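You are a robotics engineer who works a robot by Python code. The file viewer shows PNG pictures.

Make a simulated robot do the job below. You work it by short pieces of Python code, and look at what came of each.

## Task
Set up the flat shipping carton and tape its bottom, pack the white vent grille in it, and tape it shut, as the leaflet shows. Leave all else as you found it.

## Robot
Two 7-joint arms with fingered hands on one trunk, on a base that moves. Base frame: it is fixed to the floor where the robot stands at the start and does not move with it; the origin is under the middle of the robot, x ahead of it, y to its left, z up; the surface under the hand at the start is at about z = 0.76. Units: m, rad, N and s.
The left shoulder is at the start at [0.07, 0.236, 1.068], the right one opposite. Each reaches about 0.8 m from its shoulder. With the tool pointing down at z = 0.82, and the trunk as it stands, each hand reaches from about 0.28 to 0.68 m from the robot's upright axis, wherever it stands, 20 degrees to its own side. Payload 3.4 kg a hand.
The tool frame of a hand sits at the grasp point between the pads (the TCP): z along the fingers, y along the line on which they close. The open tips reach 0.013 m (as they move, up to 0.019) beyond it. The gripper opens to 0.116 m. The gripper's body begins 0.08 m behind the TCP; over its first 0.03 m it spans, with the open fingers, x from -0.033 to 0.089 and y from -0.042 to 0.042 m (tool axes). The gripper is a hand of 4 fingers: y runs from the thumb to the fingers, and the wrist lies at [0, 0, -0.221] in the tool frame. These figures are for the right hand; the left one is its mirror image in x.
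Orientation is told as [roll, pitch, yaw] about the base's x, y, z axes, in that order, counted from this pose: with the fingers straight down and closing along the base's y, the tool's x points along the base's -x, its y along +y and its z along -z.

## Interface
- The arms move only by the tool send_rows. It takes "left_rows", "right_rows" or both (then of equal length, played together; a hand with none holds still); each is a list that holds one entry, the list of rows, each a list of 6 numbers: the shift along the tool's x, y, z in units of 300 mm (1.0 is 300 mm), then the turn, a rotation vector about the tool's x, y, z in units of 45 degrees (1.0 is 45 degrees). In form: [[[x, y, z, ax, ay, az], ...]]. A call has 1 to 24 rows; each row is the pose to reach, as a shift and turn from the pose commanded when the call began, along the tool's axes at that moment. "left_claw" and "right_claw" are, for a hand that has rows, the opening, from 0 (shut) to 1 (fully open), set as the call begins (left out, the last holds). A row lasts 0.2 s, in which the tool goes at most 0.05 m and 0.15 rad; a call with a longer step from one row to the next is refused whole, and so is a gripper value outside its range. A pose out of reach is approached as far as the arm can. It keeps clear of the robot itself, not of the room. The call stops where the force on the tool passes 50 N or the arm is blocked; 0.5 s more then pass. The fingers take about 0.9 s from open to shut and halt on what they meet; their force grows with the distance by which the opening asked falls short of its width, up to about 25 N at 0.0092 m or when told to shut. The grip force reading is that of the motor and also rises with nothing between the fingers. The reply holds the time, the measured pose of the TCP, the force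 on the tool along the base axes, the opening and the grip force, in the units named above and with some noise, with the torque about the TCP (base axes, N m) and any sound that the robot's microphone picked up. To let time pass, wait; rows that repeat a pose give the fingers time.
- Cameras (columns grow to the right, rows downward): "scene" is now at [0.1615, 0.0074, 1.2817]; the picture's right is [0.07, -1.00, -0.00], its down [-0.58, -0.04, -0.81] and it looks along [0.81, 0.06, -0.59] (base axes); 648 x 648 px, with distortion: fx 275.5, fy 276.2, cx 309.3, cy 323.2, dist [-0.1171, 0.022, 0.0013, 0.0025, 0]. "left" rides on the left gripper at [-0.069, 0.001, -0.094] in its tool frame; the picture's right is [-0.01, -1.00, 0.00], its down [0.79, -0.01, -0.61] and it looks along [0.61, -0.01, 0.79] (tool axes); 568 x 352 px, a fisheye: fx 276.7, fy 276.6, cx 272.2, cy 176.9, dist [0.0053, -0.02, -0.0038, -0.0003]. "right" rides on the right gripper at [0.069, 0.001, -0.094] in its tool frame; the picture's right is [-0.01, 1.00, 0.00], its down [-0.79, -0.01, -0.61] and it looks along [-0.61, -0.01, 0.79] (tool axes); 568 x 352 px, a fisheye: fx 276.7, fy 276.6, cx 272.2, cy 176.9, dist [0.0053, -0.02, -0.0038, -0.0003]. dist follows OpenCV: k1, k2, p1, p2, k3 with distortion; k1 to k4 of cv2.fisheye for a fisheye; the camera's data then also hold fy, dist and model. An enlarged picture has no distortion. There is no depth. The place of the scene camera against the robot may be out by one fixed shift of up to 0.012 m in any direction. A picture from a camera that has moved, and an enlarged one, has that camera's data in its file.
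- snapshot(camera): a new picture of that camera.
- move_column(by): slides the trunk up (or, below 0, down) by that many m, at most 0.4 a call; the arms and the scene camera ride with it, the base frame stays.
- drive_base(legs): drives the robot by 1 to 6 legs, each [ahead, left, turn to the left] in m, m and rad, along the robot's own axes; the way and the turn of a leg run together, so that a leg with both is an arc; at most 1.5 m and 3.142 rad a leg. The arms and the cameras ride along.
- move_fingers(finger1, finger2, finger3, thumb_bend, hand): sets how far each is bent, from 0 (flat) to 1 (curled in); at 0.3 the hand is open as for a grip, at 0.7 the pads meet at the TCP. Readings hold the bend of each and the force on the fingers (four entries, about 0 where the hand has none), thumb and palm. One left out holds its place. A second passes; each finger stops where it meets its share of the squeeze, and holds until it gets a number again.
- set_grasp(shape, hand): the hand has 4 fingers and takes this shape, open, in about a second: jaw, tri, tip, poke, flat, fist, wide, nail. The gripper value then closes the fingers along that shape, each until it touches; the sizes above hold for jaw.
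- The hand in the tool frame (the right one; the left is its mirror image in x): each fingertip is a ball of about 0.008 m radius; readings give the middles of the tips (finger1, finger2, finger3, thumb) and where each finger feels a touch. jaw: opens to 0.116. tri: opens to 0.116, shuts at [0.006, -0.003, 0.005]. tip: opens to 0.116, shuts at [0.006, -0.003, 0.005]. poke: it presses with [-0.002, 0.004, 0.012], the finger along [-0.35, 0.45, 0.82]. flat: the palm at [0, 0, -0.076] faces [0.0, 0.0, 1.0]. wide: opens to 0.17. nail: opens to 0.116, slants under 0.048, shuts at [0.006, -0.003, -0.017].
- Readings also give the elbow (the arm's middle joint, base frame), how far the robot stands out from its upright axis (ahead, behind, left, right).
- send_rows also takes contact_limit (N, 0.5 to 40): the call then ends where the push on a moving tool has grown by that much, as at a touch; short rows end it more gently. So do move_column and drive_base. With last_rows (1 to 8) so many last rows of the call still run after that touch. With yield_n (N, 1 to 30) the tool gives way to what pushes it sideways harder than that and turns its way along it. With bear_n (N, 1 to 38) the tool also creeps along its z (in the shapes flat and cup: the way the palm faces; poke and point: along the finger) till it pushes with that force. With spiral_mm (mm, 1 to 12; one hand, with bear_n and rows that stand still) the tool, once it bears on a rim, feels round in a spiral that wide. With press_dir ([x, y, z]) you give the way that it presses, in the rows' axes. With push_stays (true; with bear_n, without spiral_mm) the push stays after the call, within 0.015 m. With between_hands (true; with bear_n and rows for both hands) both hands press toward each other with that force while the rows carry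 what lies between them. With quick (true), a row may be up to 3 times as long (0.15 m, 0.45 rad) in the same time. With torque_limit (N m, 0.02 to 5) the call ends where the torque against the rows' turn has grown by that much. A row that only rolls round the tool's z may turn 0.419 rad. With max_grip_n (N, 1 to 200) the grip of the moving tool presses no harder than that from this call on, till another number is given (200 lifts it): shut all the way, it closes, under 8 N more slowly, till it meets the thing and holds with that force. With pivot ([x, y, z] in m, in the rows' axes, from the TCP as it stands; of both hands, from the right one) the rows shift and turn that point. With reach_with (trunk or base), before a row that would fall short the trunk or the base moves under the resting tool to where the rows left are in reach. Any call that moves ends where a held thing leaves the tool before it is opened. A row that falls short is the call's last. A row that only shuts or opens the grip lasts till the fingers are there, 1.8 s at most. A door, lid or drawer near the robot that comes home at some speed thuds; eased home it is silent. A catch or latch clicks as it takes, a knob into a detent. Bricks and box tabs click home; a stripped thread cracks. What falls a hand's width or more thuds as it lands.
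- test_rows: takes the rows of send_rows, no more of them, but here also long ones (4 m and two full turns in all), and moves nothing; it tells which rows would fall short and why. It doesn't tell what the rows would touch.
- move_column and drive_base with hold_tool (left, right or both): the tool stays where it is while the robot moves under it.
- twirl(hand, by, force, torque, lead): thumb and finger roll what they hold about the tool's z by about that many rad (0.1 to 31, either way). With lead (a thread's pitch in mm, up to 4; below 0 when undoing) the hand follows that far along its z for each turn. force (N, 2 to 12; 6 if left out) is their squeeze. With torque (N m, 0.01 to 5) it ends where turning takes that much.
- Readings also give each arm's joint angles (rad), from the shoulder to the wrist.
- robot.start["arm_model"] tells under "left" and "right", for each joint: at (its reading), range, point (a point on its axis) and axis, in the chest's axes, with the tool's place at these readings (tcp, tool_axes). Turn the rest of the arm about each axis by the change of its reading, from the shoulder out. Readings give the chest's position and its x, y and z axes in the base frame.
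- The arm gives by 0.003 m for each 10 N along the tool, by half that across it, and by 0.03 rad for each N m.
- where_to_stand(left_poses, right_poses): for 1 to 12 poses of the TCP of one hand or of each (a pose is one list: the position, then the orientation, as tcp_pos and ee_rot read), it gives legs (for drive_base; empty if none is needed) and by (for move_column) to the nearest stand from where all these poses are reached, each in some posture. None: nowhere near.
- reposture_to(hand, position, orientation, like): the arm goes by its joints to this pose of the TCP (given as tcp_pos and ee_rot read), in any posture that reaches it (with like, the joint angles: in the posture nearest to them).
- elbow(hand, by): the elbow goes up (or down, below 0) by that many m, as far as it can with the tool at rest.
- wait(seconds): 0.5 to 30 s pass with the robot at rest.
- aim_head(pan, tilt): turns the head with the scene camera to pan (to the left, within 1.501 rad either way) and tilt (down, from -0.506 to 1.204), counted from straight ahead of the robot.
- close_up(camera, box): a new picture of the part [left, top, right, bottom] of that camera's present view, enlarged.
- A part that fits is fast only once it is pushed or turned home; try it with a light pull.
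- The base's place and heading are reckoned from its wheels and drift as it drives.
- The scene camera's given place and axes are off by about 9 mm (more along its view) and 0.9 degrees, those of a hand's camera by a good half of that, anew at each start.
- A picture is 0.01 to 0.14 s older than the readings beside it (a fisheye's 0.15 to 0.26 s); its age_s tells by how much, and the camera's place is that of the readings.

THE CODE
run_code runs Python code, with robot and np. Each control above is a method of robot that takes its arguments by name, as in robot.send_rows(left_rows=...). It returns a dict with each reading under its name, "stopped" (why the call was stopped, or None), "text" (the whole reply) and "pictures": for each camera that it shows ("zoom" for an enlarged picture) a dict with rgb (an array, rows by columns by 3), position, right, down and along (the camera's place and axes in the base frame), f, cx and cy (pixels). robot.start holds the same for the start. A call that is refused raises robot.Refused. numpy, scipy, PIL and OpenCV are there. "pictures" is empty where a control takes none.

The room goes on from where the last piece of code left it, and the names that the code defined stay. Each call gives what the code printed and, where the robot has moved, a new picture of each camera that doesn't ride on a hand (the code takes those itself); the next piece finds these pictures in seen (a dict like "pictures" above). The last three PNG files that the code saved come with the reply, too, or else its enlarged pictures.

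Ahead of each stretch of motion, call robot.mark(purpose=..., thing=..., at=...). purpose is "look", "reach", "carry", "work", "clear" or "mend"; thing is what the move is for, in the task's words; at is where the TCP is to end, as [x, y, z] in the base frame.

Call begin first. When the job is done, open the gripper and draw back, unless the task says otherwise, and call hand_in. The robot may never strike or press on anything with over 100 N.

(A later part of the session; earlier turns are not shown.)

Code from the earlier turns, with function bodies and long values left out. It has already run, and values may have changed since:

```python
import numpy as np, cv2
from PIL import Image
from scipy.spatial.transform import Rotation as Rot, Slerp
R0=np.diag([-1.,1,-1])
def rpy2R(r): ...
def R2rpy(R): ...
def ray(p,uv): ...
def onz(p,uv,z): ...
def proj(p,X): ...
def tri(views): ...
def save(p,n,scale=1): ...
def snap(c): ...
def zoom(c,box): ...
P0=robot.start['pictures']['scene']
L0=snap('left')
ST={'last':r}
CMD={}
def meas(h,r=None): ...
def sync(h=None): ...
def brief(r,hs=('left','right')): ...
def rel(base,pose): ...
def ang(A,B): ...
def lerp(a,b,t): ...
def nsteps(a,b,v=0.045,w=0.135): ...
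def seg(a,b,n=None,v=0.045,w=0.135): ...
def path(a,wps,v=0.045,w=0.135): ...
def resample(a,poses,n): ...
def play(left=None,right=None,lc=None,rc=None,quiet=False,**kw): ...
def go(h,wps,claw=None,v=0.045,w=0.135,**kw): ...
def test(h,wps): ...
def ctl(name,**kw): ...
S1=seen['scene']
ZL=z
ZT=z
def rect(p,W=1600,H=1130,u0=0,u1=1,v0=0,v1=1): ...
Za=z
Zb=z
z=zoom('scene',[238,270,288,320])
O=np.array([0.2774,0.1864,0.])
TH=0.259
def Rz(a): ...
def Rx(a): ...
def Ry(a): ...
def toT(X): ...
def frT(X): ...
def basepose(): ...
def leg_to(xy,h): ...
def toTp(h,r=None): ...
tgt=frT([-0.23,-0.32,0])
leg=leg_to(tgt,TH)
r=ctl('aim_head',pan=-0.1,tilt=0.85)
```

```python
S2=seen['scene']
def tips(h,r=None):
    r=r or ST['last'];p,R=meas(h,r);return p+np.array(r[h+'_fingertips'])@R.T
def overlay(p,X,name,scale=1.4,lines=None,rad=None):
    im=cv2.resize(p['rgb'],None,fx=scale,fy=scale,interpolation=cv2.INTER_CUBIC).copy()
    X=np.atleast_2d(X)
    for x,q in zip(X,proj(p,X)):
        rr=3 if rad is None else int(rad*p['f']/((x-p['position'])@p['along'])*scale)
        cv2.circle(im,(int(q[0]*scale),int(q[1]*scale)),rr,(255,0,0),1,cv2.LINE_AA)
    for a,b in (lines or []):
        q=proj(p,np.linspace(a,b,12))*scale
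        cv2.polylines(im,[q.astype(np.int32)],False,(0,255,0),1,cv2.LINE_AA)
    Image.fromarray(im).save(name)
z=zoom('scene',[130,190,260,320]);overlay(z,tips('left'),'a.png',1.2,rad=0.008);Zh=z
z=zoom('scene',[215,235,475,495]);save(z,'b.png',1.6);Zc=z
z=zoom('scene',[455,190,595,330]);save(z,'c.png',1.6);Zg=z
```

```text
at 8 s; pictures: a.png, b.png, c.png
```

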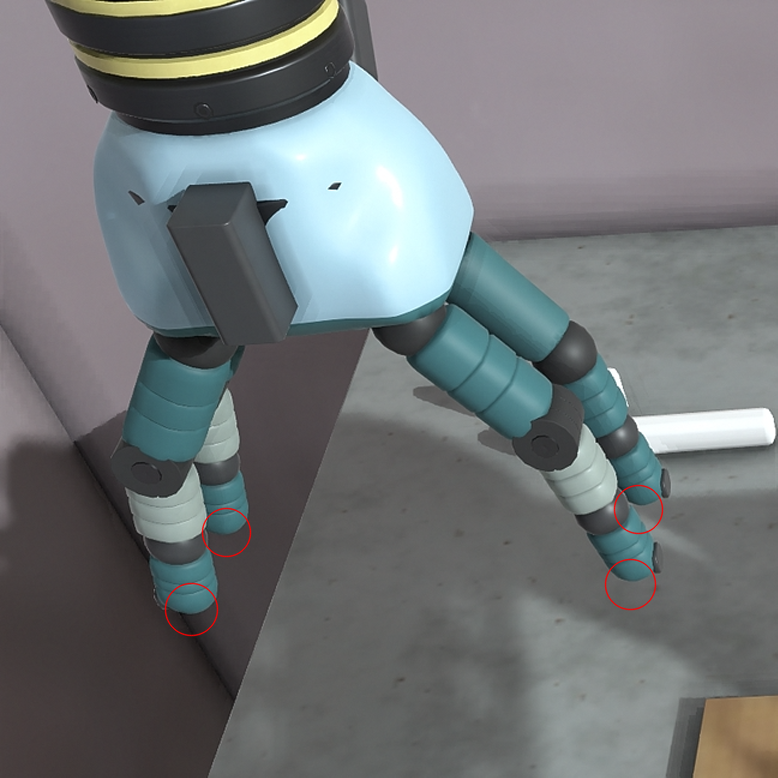

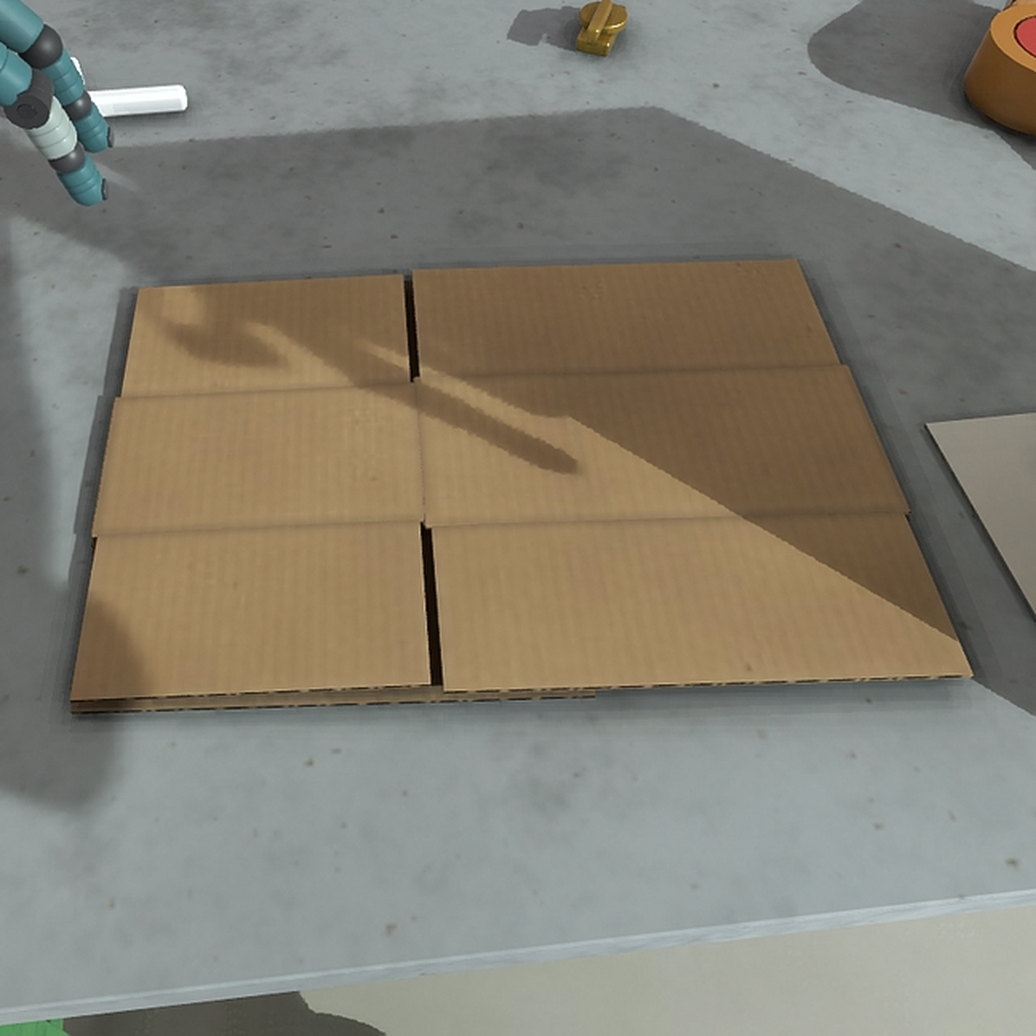

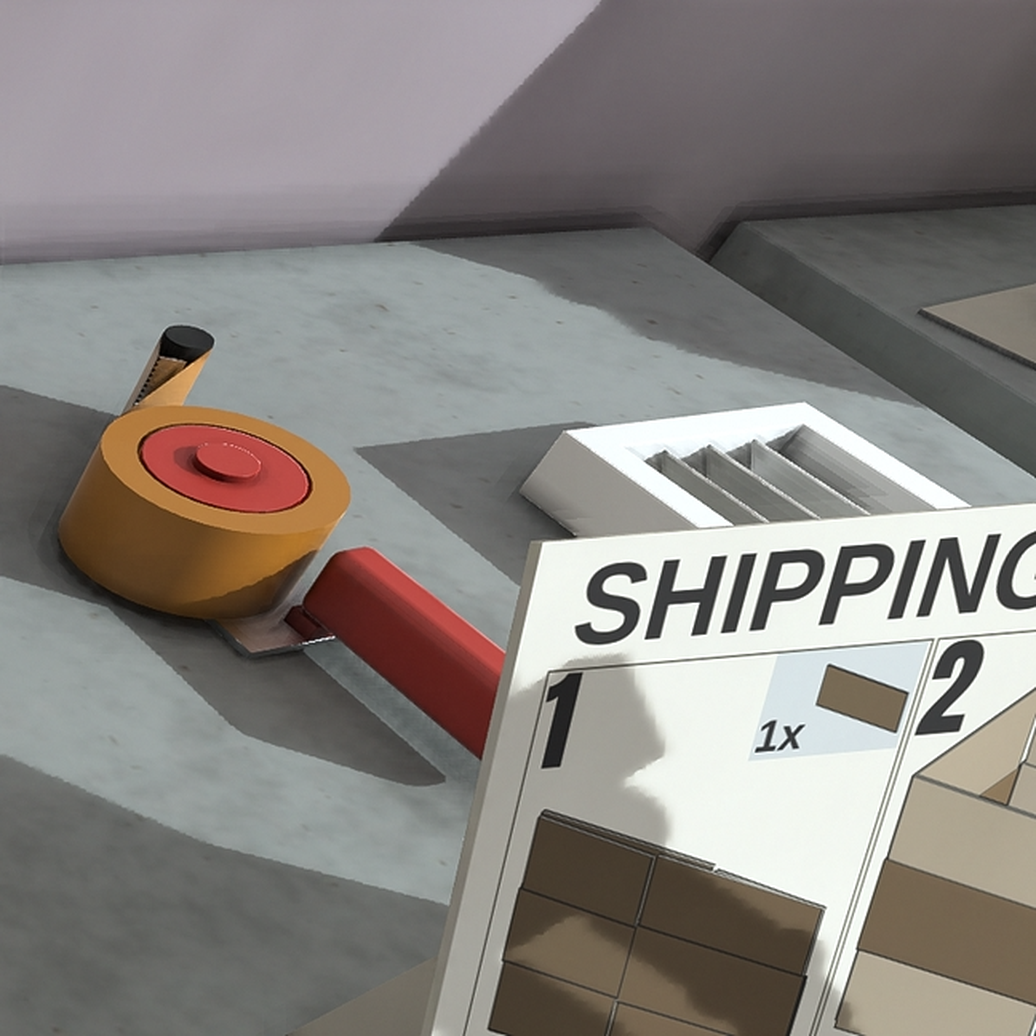

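```python
def crop(p,box,s):
    q=dict(p);x0,y0,x1,y1=box
    q['rgb']=cv2.resize(p['rgb'][y0:y1,x0:x1],None,fx=s,fy=s,interpolation=cv2.INTER_CUBIC)
    q['f']=p['f']*s;q['fy']=p.get('fy',p['f'])*s;q['cx']=(p['cx']-x0+0.5)*s-0.5;q['cy']=(p['cy']-y0+0.5)*s-0.5
    return q
CAL=[]
tl=tips('left');print(proj(Zh,tl)*1.2)
Ca=crop(P0,[440,310,580,400],7);Cb=crop(P0,[180,300,320,370],7)
tr0=tips('right',robot.start);tl0=tips('left',robot.start)
overlay(Ca,tr0,'a.png',1,rad=0.008);overlay(Cb,tl0,'b.png',1,rad=0.008)
print(proj(Ca,tr0),proj(Cb,tl0))
Lc=snap('left');overlay(Lc,tl,'c.png',1.8,rad=0.008)
```

```text
[[226.8083 532.8123]
 [191.9735 609.0527]
 [630.2148 584.145 ]
 [638.4947 509.6241]]
[[182.4778 514.462 ]
 [126.3574 398.9214]
 [628.3873 414.7577]
 [713.3198 530.2773]] [[248.6047 284.622 ]
 [196.4186 376.042 ]
 [707.3277 411.0645]
 [728.0188 312.9636]]
at 8 s; pictures: a.png, b.png, c.png
```

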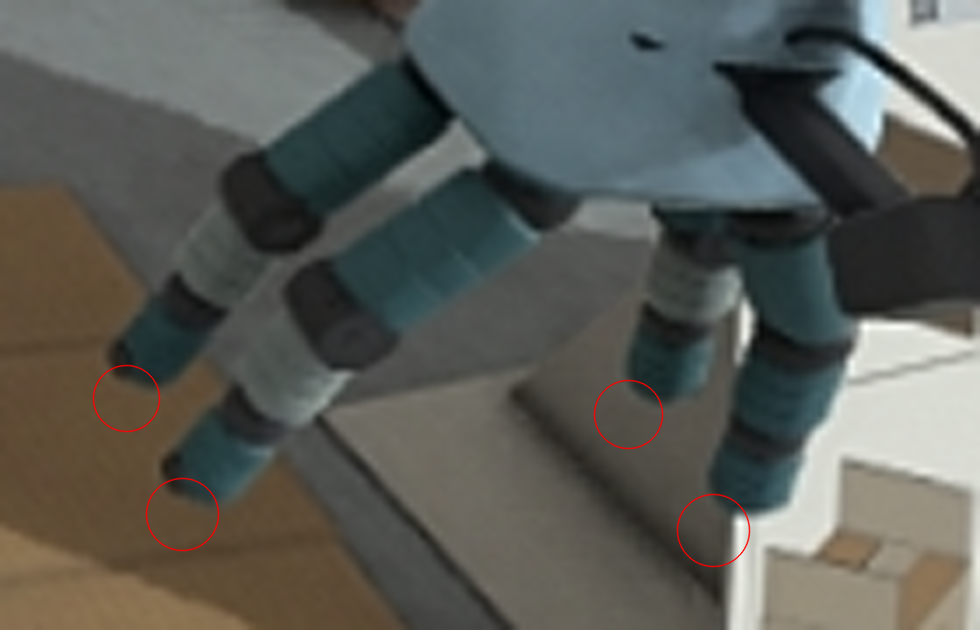

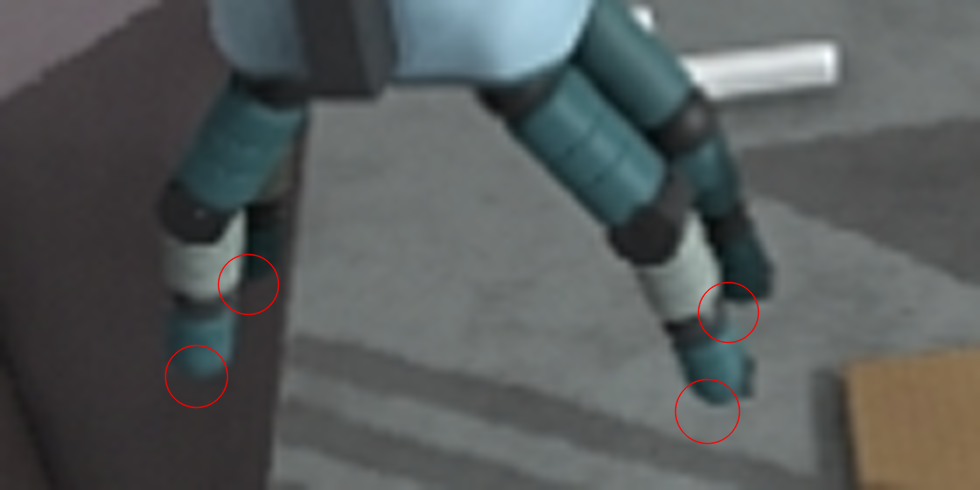

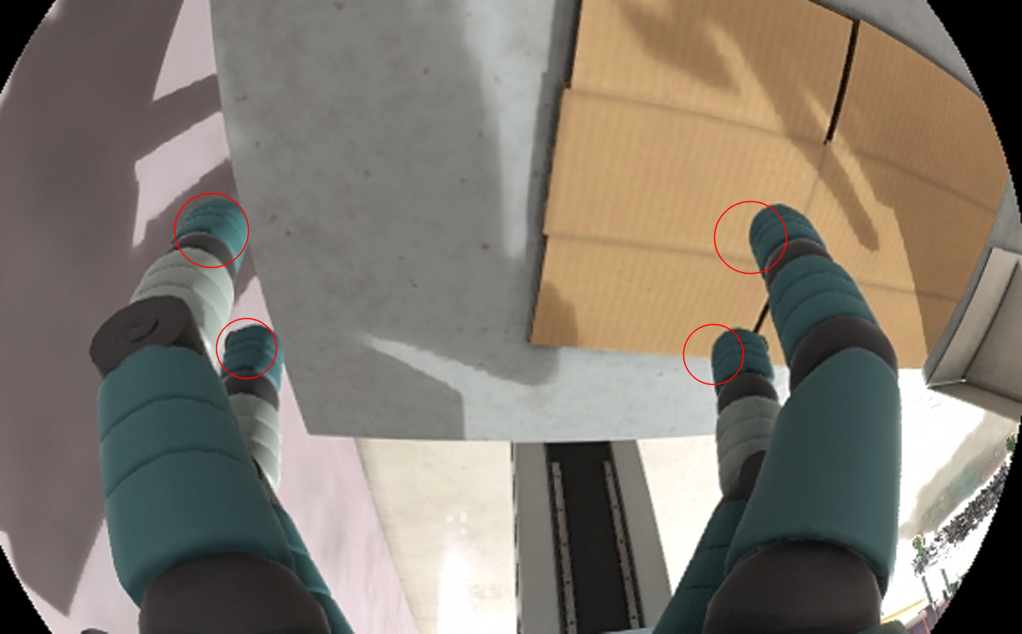

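```python
from scipy.optimize import least_squares
CAL=[]
def addcal(p,X,uv,s=1):
    p={k:v for k,v in p.items() if k!='rgb'}
    for x,q in zip(X,np.array(uv,float)/s): CAL.append((p,np.array(x),q))
addcal(Zh,tl,[[225,508],[189,586],[629,556],[636,481]],1.2)
addcal(Ca,tr0,[[203,472],[146,355],[665,372],[750,482]])
addcal(Cb,tl0[1:],[[200,347],[719,375],[742,275]])
COR={'scene':np.zeros(6),'left':np.zeros(6),'right':np.zeros(6)}
def cor(p,c=None,cam='scene'):
    if p.get('cor'): return p
    c=COR[cam] if c is None else c
    A=np.array([p['right'],p['down'],p['along']]).T
    q=dict(p);q['position']=np.array(p['position'])+A@c[:3]
    B=A@Rot.from_rotvec(c[3:]).as_matrix()
    q['right'],q['down'],q['along']=B.T;q['cor']=True
    return q
def fitcal():
    def res(c):
        o=[(proj(cor(p,c),X)[0]-q)/p['f']/0.002 for p,X,q in CAL]
        return np.r_[np.concatenate(o),c[:3]/0.007,c[3:]/0.01]
    s=least_squares(res,np.zeros(6),x_scale=0.01);COR['scene']=s.x
    print('cor',s.x,'res',np.round(s.fun[:-6],1))
fitcal()
c=cor(Zc)
print('left edge',toT(onz(c,np.array([[137,289],[116,398],[93,535],[72,700]])/1.6,0.77)))
print('mid',toT(onz(c,np.array([[413,271],[415,380],[426,525],[443,689]])/1.6,0.778)))
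print('right',toT(onz(c,np.array([[800,260],[847,365],[909,513],[972,675]])/1.6,0.778)))
print('bottom',toT(onz(c,np.array([[72,713],[595,696]])/1.6,0.762)))
print('plate',toT(onz(c,np.array([[925,425]])/1.6,0.763)))
print('table',toT(onz(cor(S2),[[110,497],[300,487],[500,460],[185,225],[540,212]],0.76)))
print('leaflet top',toT(tri([(cor(ZL),np.array([150,307])/1.6),(cor(Zg),np.array([540,541])/1.6)])[0]))
print(tri([(cor(P0),[511,420]),(cor(Zc),np.array([972,675])/1.6),(cor(Zb),np.array([857,245])/1.4)]))
print(tri([(cor(P0),[312,447]),(cor(Zc),np.array([72,700])/1.6),(cor(Za),np.array([498,770])/1.4),(Lc,np.array([531,343])/1.8),(L0,[373,131])]))
```

```text
cor [ 0.0026  0.0042  0.0049 -0.0112 -0.0095  0.0087] res [-0.1  0.2  0.3 -0.3  0.3 -0.1  0.7  0.   1.2 -0.2  1.1  0.1 -1.  -0.9 -0.4  0.7  0.4 -0.4 -1.   0.2 -1.6  0.7]
left edge [[ 0.3923 -0.2165  0.77  ]
 [ 0.3025 -0.2084  0.77  ]
 [ 0.2095 -0.2018  0.77  ]
 [ 0.1192 -0.1987  0.77  ]]
mid [[ 0.3802 -0.3972  0.778 ]
 [ 0.2898 -0.3869  0.778 ]
 [ 0.1914 -0.38    0.778 ]
 [ 0.1024 -0.376   0.778 ]]
right [[ 0.3612 -0.6496  0.778 ]
 [ 0.2723 -0.6444  0.778 ]
 [ 0.1707 -0.6361  0.778 ]
 [ 0.0824 -0.6266  0.778 ]]
bottom [[ 0.1161 -0.1971  0.762 ]
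 [ 0.0974 -0.4506  0.762 ]]
plate [[ 0.2348 -0.6812  0.763 ]]
table [[-0.0037  0.0021  0.76  ]
 [-0.006  -0.3156  0.76  ]
 [-0.0109 -0.6609  0.76  ]
 [ 0.8531  0.0377  0.76  ]
 [ 0.8238 -1.3597  0.76  ]]
leaflet top [ 0.1873 -0.6766  1.0305]
(array([ 0.5233, -0.4042,  0.7664]), [0.0022, 0.0, 0.0022])
(array([0.4445, 0.0254, 0.7674]), [0.0037, 0.0004, 0.0019, 0.0043, 0.0016])
at 8 s; pictures: none, as the robot has not moved
```

```python
def TP(u,v,z,roll=0,pitch=0,yaw=0,spin=0):
    # pose in the table frame: spin about vertical first, then lean (roll about u, pitch about v), then yaw
    return frT([u,v,z]), Rz(TH)@Rz(yaw)@Ry(pitch)@Rx(roll)@Rz(spin)@R0
def mark(p,t,at): robot.mark(purpose=p,thing=t,at=[float(x) for x in at])
def segdist(a,b,P):
    ab=b-a;t=np.clip((P-a)@ab/(ab@ab),0,1);return np.linalg.norm(a+t[:,None]*ab-P,axis=1).min()
LB=np.array([[0.04+0.147*s,v,0.76+0.27*s] for s in np.linspace(0,1,15) for v in np.linspace(-0.677,-1.12,30)])
def arms(r=None):
    r=r or ST['last']
    for h in ('left','right'):
        p,R=meas(h,r);w=toT(p-0.221*R[:,2]);e=toT(r[h+'_elbow'])
        print(' ',h,'tcp',toT(p),'wrist',w,'elbow',e,'leaflet d %.3f'%min(segdist(w,e,LB),segdist(w,toT(p),LB)),'q',r[h+'_joint angles'])
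CY=-0.078
gl=TP(0.253,-0.242,0.81,yaw=CY,spin=np.pi/2)
mark('reach','flat carton',gl[0])
r=ctl('move_column',by=0.14);sync();arms()
gr=TP(0.20,-0.52,0.96,roll=0.15)
pr=path(CMD['right'],[TP(0.06,-0.62,1.06,roll=0.05),gr])
pl=path(CMD['left'],[gl])
r=play(left=pl,right=pr,lc=0.36,rc=0.5);arms()
print(toT(tips('left')),r['left_fingertips'],r['right_fingertips'])
```

```text
left tcp [ 0.294  -0.1686  1.0997] wrist [ 0.2945 -0.1688  1.3207] elbow [0.0888 0.0335 1.2078] leaflet d 0.524 q [1.541, 0.52, -1.159, 1.426, -1.66, 1.96, -0.689]
  right tcp [ 0.0175 -0.865   1.0997] wrist [ 0.0182 -0.8653  1.3207] elbow [-0.2756 -0.7969  1.2517] leaflet d 0.182 q [1.285, 2.124, -1.045, 1.932, -1.328, 1.775, 1.443]
t 14.0 stopped: None
  left [0.5812 0.0182 0.81  ] [-0.001  0.001  1.754] F [-0.6, 0.7, -0.2] T [0.02, 0.01, 0.03] gap 0.0424 grip 0.1 ff [0.0, 0.0, 0.0, 0.0, 0.1, 0.0]
  right [ 0.6044 -0.264   0.9614] [0.146 0.004 0.262] F [1.0, -1.0, 0.4] T [0.01, -0.02, 0.01] gap 0.0582 grip 0.0 ff [0.0, 0.0, 0.0, 0.0, 0.0, 0.0]
  left tcp [ 0.2506 -0.2404  0.81  ] wrist [ 0.2504 -0.2402  1.031 ] elbow [0.075  0.0066 1.0908] leaflet d 0.441 q [1.107, 0.419, -1.485, 1.445, -1.983, 1.412, 0.967]
  right tcp [ 0.2007 -0.5191  0.9614] wrist [ 0.2017 -0.5513  1.18  ] elbow [-0.0088 -0.7712  1.1416] leaflet d 0.147 q [1.105, 1.023, -1.114, 2.004, -1.676, 1.6, 2.487]
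[[ 0.2238 -0.2205  0.8061]
 [ 0.2206 -0.2571  0.8057]
 [ 0.2777 -0.2608  0.8069]
 [ 0.28   -0.2232  0.806 ]] [[-0.0178, 0.0282, 0.0039], [0.0189, 0.0286, 0.0043], [0.0183, -0.0286, 0.0031], [-0.0194, -0.028, 0.004]] [[0.019, 0.0361, 0.0046], [-0.0189, 0.0371, 0.0044], [-0.0194, -0.0371, 0.0049], [0.0192, -0.0372, 0.0055]]
at 14 s; pictures: scene
```

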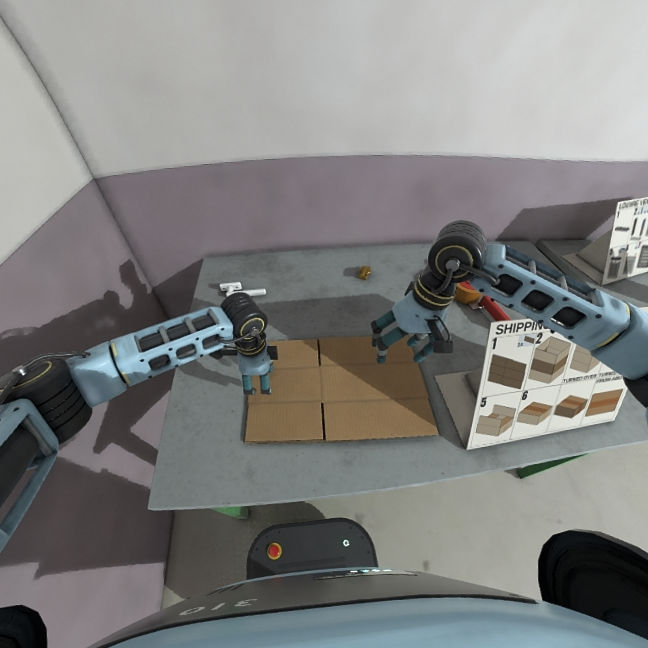

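```python
z=zoom('scene',[205,290,325,410]);overlay(cor(z),tips('left'),'a.png',1.2,rad=0.008);Z1=z;T1=tips('left')
z=zoom('scene',[355,270,475,390]);overlay(cor(z),tips('right'),'b.png',1.2,rad=0.008);Z2=z;T2=tips('right')
g=TP(0.253,-0.242,0.765,yaw=CY,spin=np.pi/2)
mark('reach','flat carton',frT([0.253,-0.242,0.78]))
r=go('left',[g],v=0.006,contact_limit=3);arms()
print(toT(tips('left')))
```

```text
t 16.1 stopped: stopped in row 7 (left hand): the force on the tool changed by as much as was asked; the commanded pose now lies on the row's line, as far along as the tool got
  left [0.5829 0.019  0.7827] [0.001 0.003 1.752] F [0.6, -0.4, 0.0] T [-0.01, 0.05, 0.03] gap 0.0424 grip 0.0 ff [0.0, 0.8, 0.1, 0.0, 0.0, 0.1]
  | left_touch: [-, [0.0233, 0.0322, 0.0143], -, -]
  left tcp [ 0.2524 -0.2401  0.7827] wrist [ 0.2527 -0.2394  1.0037] elbow [ 0.0721 -0.0024  1.0816] leaflet d 0.443 q [1.07, 0.389, -1.504, 1.374, -2.005, 1.356, 0.937]
  right tcp [ 0.2011 -0.5193  0.9614] wrist [ 0.2021 -0.5515  1.18  ] elbow [-0.0088 -0.7712  1.1416] leaflet d 0.147 q [1.105, 1.021, -1.114, 2.004, -1.676, 1.6, 2.487]
[[ 0.2257 -0.2201  0.7788]
 [ 0.222  -0.2561  0.7771]
 [ 0.2795 -0.2605  0.7796]
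 [ 0.2819 -0.2229  0.7786]]
at 16 s; pictures: scene, a.png, b.png
```

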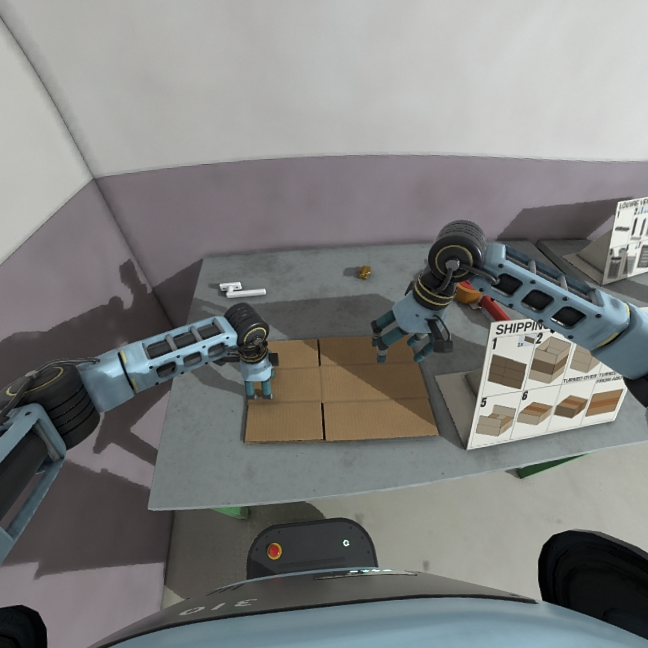

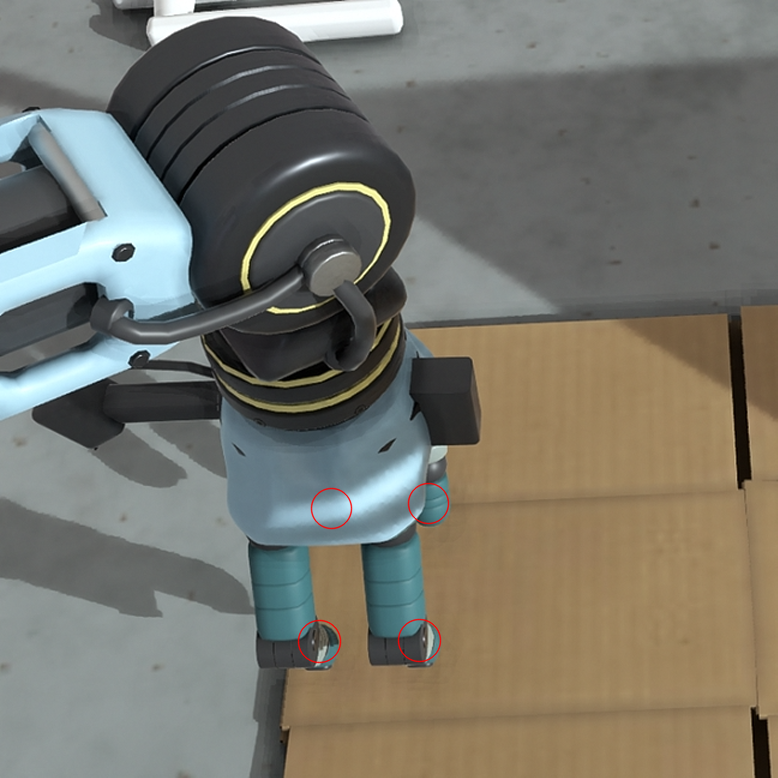

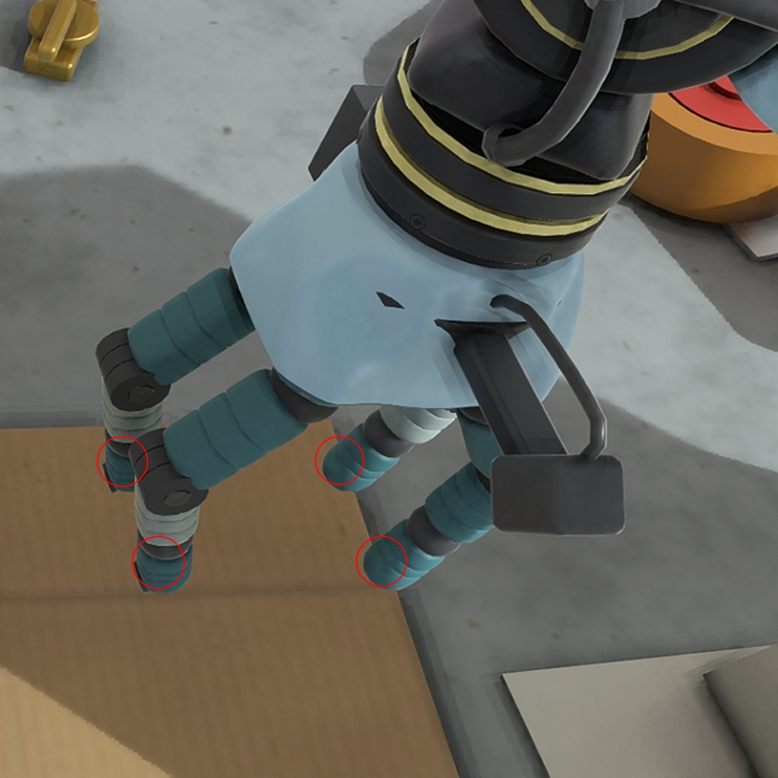

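```python
print(proj(cor(Z2),T2)*1.2,proj(cor(Z1),T1)*1.2)
addcal(Z2,T2,[[163,566],[124,466],[346,466],[387,565]],1.2);addcal(Z1,T1[2:3],[[425,503]],1.2);fitcal()
g0=TP(0.2524,-0.240,0.780,yaw=CY,spin=np.pi/2)
g=TP(0.275,-0.11,0.780,yaw=0,spin=np.pi/2)
mark('work','flat carton',g[0])
ps=[g0,g0]+path(g0,[g],v=0.018)
r=play(left=ps,bear_n=7);arms()
```

```text
[[158.2131 562.929 ]
 [122.5793 461.9759]
 [339.0833 460.9699]
 [381.5551 561.9935]] [[319.9828 641.8902]
 [419.9925 640.4284]
 [428.5505 503.5404]
 [331.6314 508.9306]]
cor [ 0.001   0.005   0.0055 -0.0091 -0.0071  0.0081] res [-0.2  0.1  0.2 -0.5  0.7 -0.1  1.   0.1  1.9  0.1  1.6  0.5 -0.7 -0.5 -0.   1.   0.4 -0.1 -0.6  0.5 -1.3  1.  -1.  -0.5 -0.1 -0.8 -1.7 -1.  -1.2 -0.4  0.8
  0.7]
t 18.6 stopped: None
  left [0.5709 0.1505 0.7742] [0.    0.002 1.83 ] F [0.4, -0.3, 1.5] T [-0.01, -0.04, 0.01] gap 0.0416 grip 0.1 ff [0.0, 0.1, 1.4, 0.0, 0.1, 0.0]
  | left_touch: [-, -, [0.0187, -0.0321, 0.0134], -]
  left tcp [ 0.2745 -0.1099  0.7742] wrist [ 0.2745 -0.1094  0.9952] elbow [0.0395 0.0678 1.0939] leaflet d 0.575 q [1.044, 0.668, -1.461, 1.382, -1.943, 1.279, 0.749]
  right tcp [ 0.2006 -0.5188  0.9619] wrist [ 0.2016 -0.5509  1.1805] elbow [-0.0115 -0.7727  1.1415] leaflet d 0.147 q [1.105, 1.023, -1.114, 2.004, -1.676, 1.6, 2.487]
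at 19 s; pictures: scene
```

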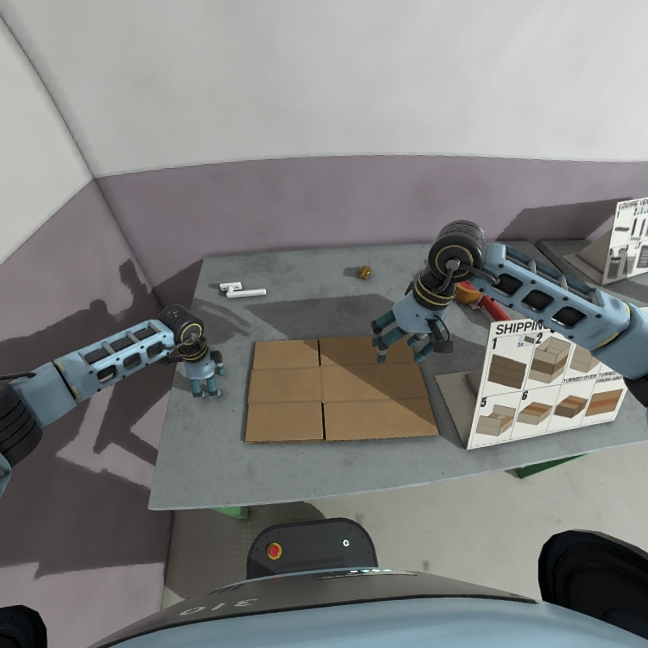

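```python
mark('reach','flat carton',frT([0.22,-0.66,0.78]))
r=ctl('move_fingers',finger1=0.0,finger2=0.0,finger3=0.68,thumb_bend=0.68,hand='right')
print(r['right_fingertips'],r['right_bend'])
z=zoom('scene',[350,270,480,400]);overlay(cor(z),tips('right'),'a.png',1.2,rad=0.008)
z=zoom('scene',[235,285,455,505]);save(z,'b.png',1.5);Zc=z
```

```text
[[0.0192, 0.0754, -0.0021], [-0.0192, 0.0755, -0.002], [-0.0191, -0.0108, 0.0047], [0.0188, -0.0107, 0.005]] [0.2, 0.2, 0.68, 0.68]
at 20 s; pictures: scene, a.png, b.png
```

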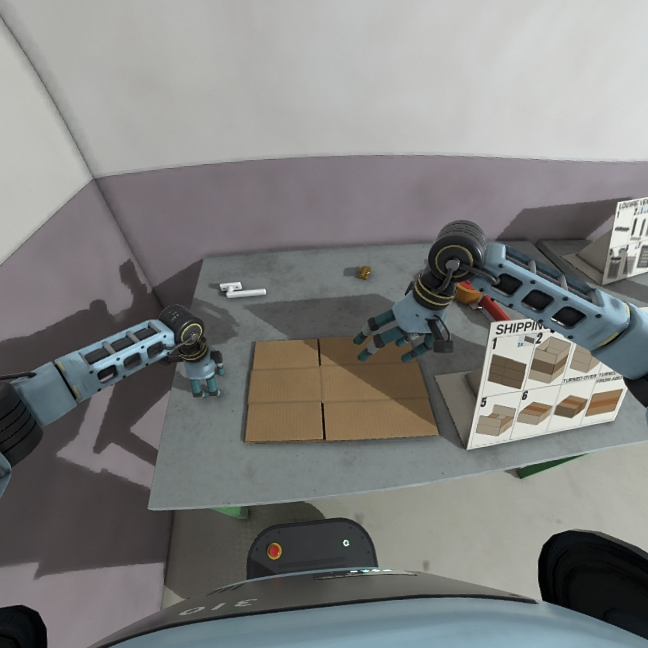

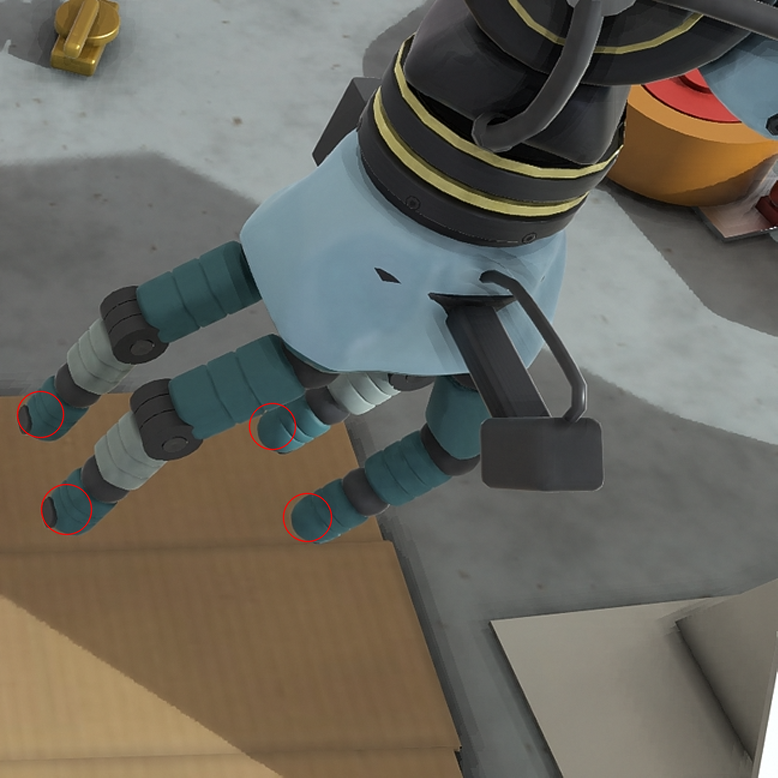

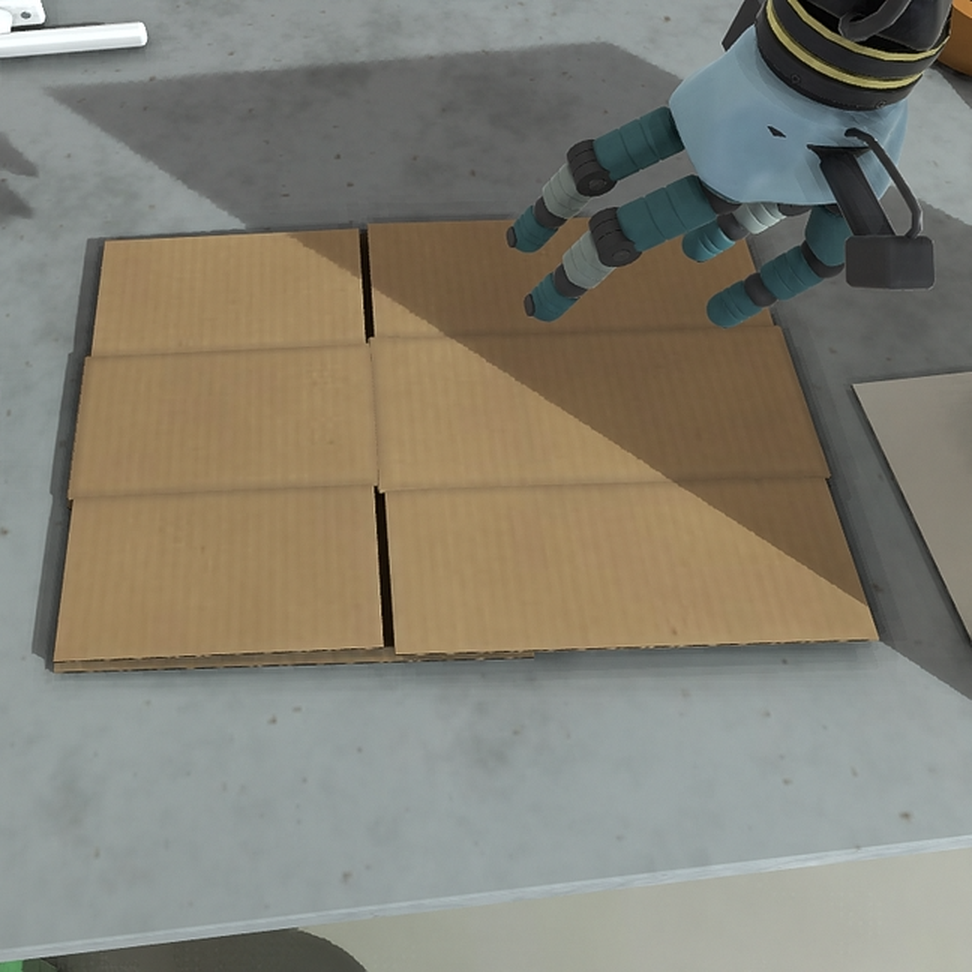

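```python
gr=TP(0.231,-0.52,0.80,yaw=CY)
gl=TP(0.25,-0.04,0.777,spin=np.pi/2)
mark('reach','flat carton',frT([0.231,-0.52,0.78]))
r=play(left=path(CMD['left'],[TP(0.27,-0.095,0.782,spin=np.pi/2),gl]),right=path(CMD['right'],[gr],v=0.035),rc=1.0);arms()
r=go('right',[TP(0.231,-0.52,0.768,yaw=CY)],v=0.006,contact_limit=10);arms()
```

```text
t 22.2 stopped: None
  left [0.5306 0.2109 0.7767] [ 0.    -0.006  1.831] F [0.0, -0.4, -0.2] T [0.01, 0.02, -0.01] gap 0.0416 grip 0.0 ff [0.0, 0.1, 0.0, 0.0, 0.0, 0.1]
  right [ 0.6328 -0.2572  0.8021] [-0.004  0.003  0.188] F [-0.1, -0.3, 0.3] T [0.0, 0.0, 0.05] gap 0.1145 grip 0.0 ff [0.1, 0.0, 0.0, 0.0, 0.0, 0.0]
  left tcp [ 0.251  -0.0412  0.7767] wrist [ 0.251  -0.0425  0.9977] elbow [0.0055 0.1156 1.1059] leaflet d 0.639 q [1.011, 0.885, -1.447, 1.518, -1.925, 1.246, 0.675]
  right tcp [ 0.2299 -0.5198  0.8021] wrist [ 0.2307 -0.519   1.0231] elbow [ 0.0113 -0.7263  1.0856] leaflet d 0.088 q [0.934, 0.789, -1.311, 1.667, -2.032, 1.41, 2.498]
t 24.0 stopped: stopped in row 6 (right hand): the force on the tool changed by as much as was asked; the commanded pose now lies on the row's line, as far along as the tool got
  right [ 0.6347 -0.2556  0.7858] [0.009 0.    0.191] F [0.8, -0.9, 3.7] T [0.1, 0.05, -0.02] gap 0.1158 grip 0.1 ff [1.3, 1.2, 0.0, 0.0, 0.6, 0.0]
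  | right_touch: [[0.0182, 0.0658, 0.011], [-0.019, 0.0656, 0.0106], -, [0.0194, -0.066, 0.0124]]
  left tcp [ 0.251  -0.0414  0.7768] wrist [ 0.251  -0.0427  0.9978] elbow [0.0083 0.1118 1.1047] leaflet d 0.638 q [1.011, 0.883, -1.447, 1.517, -1.925, 1.246, 0.675]
  right tcp [ 0.2322 -0.5188  0.7858] wrist [ 0.232  -0.5208  1.0068] elbow [ 0.0131 -0.7203  1.078 ] leaflet d 0.084 q [0.906, 0.775, -1.316, 1.627, -2.046, 1.365, 2.477]
at 24 s; pictures: scene
```

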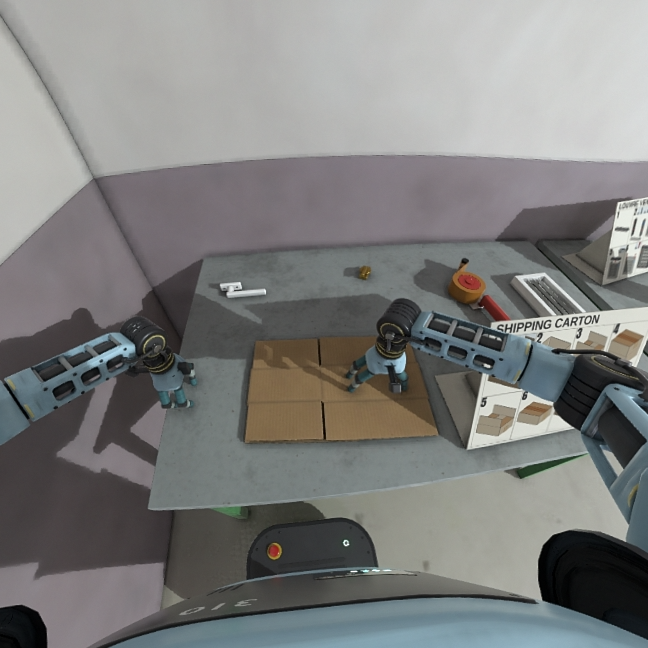

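```python
g0=TP(0.232,-0.519,0.784,yaw=CY)
g=TP(0.25,-0.385,0.784,yaw=0)
mark('work','flat carton',g[0])
ps=[g0,g0,g0]+path(g0,[g],v=0.014)
r=play(right=ps,bear_n=8);arms();brief(r,['left'])
```

```text
t 27.1 stopped: None
  right [ 0.618  -0.1241  0.7842] [-0.007  0.004  0.245] F [0.2, -4.6, 9.9] T [0.26, 0.06, 0.01] gap 0.1158 grip 0.1 ff [3.3, 3.9, 1.4, 0.0, 1.0, 0.0]
  | right_touch: [[0.0191, 0.0668, 0.0114], [-0.0191, 0.0658, 0.0111], [-0.0199, -0.0662, 0.0119], [0.0182, -0.0661, 0.012]]
  left tcp [ 0.2505 -0.0412  0.7771] wrist [ 0.2505 -0.0426  0.9981] elbow [0.0083 0.1118 1.1047] leaflet d 0.638 q [1.011, 0.883, -1.447, 1.517, -1.925, 1.246, 0.675]
  right tcp [ 0.2497 -0.3874  0.7842] wrist [ 0.2506 -0.3858  1.0052] elbow [ 0.062  -0.618   1.0598] leaflet d 0.133 q [0.972, 0.351, -1.361, 1.356, -2.117, 1.449, 2.566]
t 27.1 stopped: None
  left [0.5301 0.2107 0.7771] [ 0.    -0.006  1.831] F [-0.8, 0.1, 0.7] T [0.01, 0.02, 0.0] gap 0.0416 grip 0.1 ff [0.0, 0.0, 0.0, 0.0, 0.0, 0.0]
  | right_touch: [[0.0191, 0.0668, 0.0114], [-0.0191, 0.0658, 0.0111], [-0.0199, -0.0662, 0.0119], [0.0182, -0.0661, 0.012]]
at 27 s; pictures: scene
```

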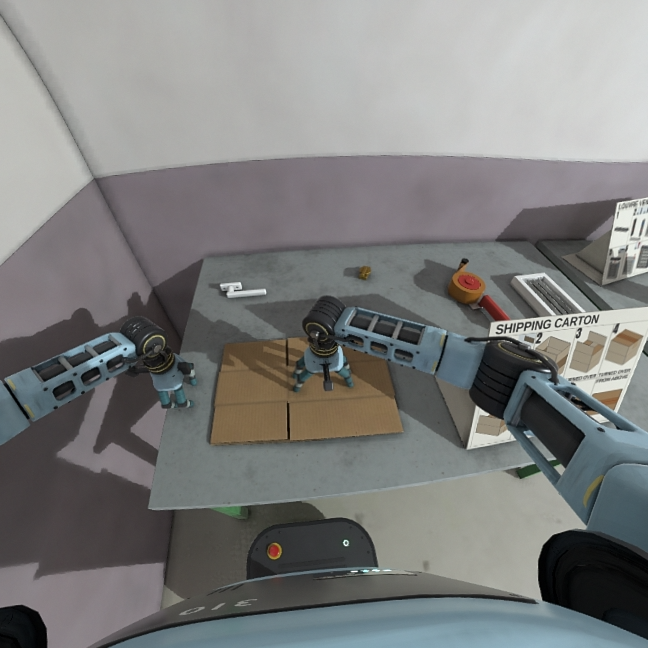

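```python
z=zoom('scene',[190,280,420,510]);save(z,'b.png',1.5);Zc=z
```

```text
at 27 s; pictures: b.png
```

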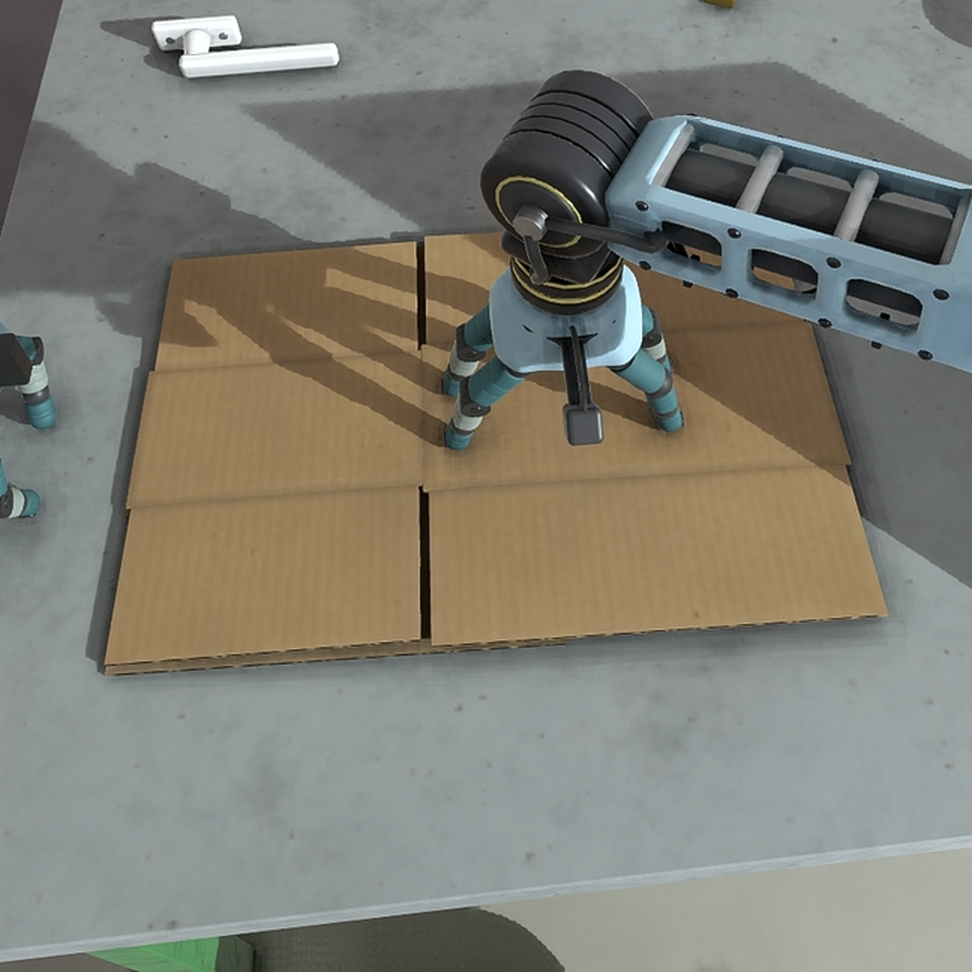

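```python
c=cor(Zc)
print(toT(onz(c,np.array([[150,372],[127,508]])/1.5,0.77)),toT(onz(c,np.array([[812,324],[850,464]])/1.5,0.773)))
g=TP(0.255,-0.325,0.784,yaw=0.02)
mark('work','flat carton',g[0])
r=go('right',[g],v=0.012,bear_n=8);arms();brief(r,['left'])
z=zoom('scene',[160,280,400,520]);save(z,'b.png',1.5);Zc=z
```

```text
[[ 0.3051 -0.1224  0.77  ]
 [ 0.2113 -0.1193  0.77  ]] [[ 0.2926 -0.5638  0.773 ]
 [ 0.1914 -0.5581  0.773 ]]
t 28.8 stopped: None
  right [ 0.6081 -0.0617  0.7854] [-0.003  0.001  0.284] F [1.1, -4.8, 8.4] T [0.07, 0.03, -0.02] gap 0.1159 grip 0.1 ff [2.2, 3.0, 1.6, 0.0, 1.4, 0.1]
  | left_touch: [-, [0.0247, 0.0292, 0.0098], -, -]
  | right_touch: [[0.0199, 0.0647, 0.0107], [-0.0187, 0.065, 0.0104], [-0.0192, -0.0672, 0.0105], [0.0189, -0.0661, 0.0104]]
  left tcp [ 0.2505 -0.041   0.7772] wrist [ 0.2505 -0.0424  0.9982] elbow [0.0083 0.1118 1.1047] leaflet d 0.639 q [1.012, 0.883, -1.447, 1.517, -1.925, 1.246, 0.674]
  right tcp [ 0.2561 -0.3245  0.7854] wrist [ 0.2563 -0.3239  1.0064] elbow [ 0.0733 -0.5605  1.0611] leaflet d 0.164 q [0.998, 0.145, -1.379, 1.169, -2.131, 1.438, 2.552]
t 28.8 stopped: None
  left [0.5301 0.2109 0.7772] [ 0.    -0.006  1.83 ] F [0.4, 1.6, 0.6] T [0.01, 0.0, -0.06] gap 0.0416 grip 0.1 ff [0.0, 0.7, 0.1, 0.0, 0.1, 0.0]
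  | left_touch: [-, [0.0247, 0.0292, 0.0098], -, -]
  | right_touch: [[0.0199, 0.0647, 0.0107], [-0.0187, 0.065, 0.0104], [-0.0192, -0.0672, 0.0105], [0.0189, -0.0661, 0.0104]]
at 29 s; pictures: scene, b.png
```

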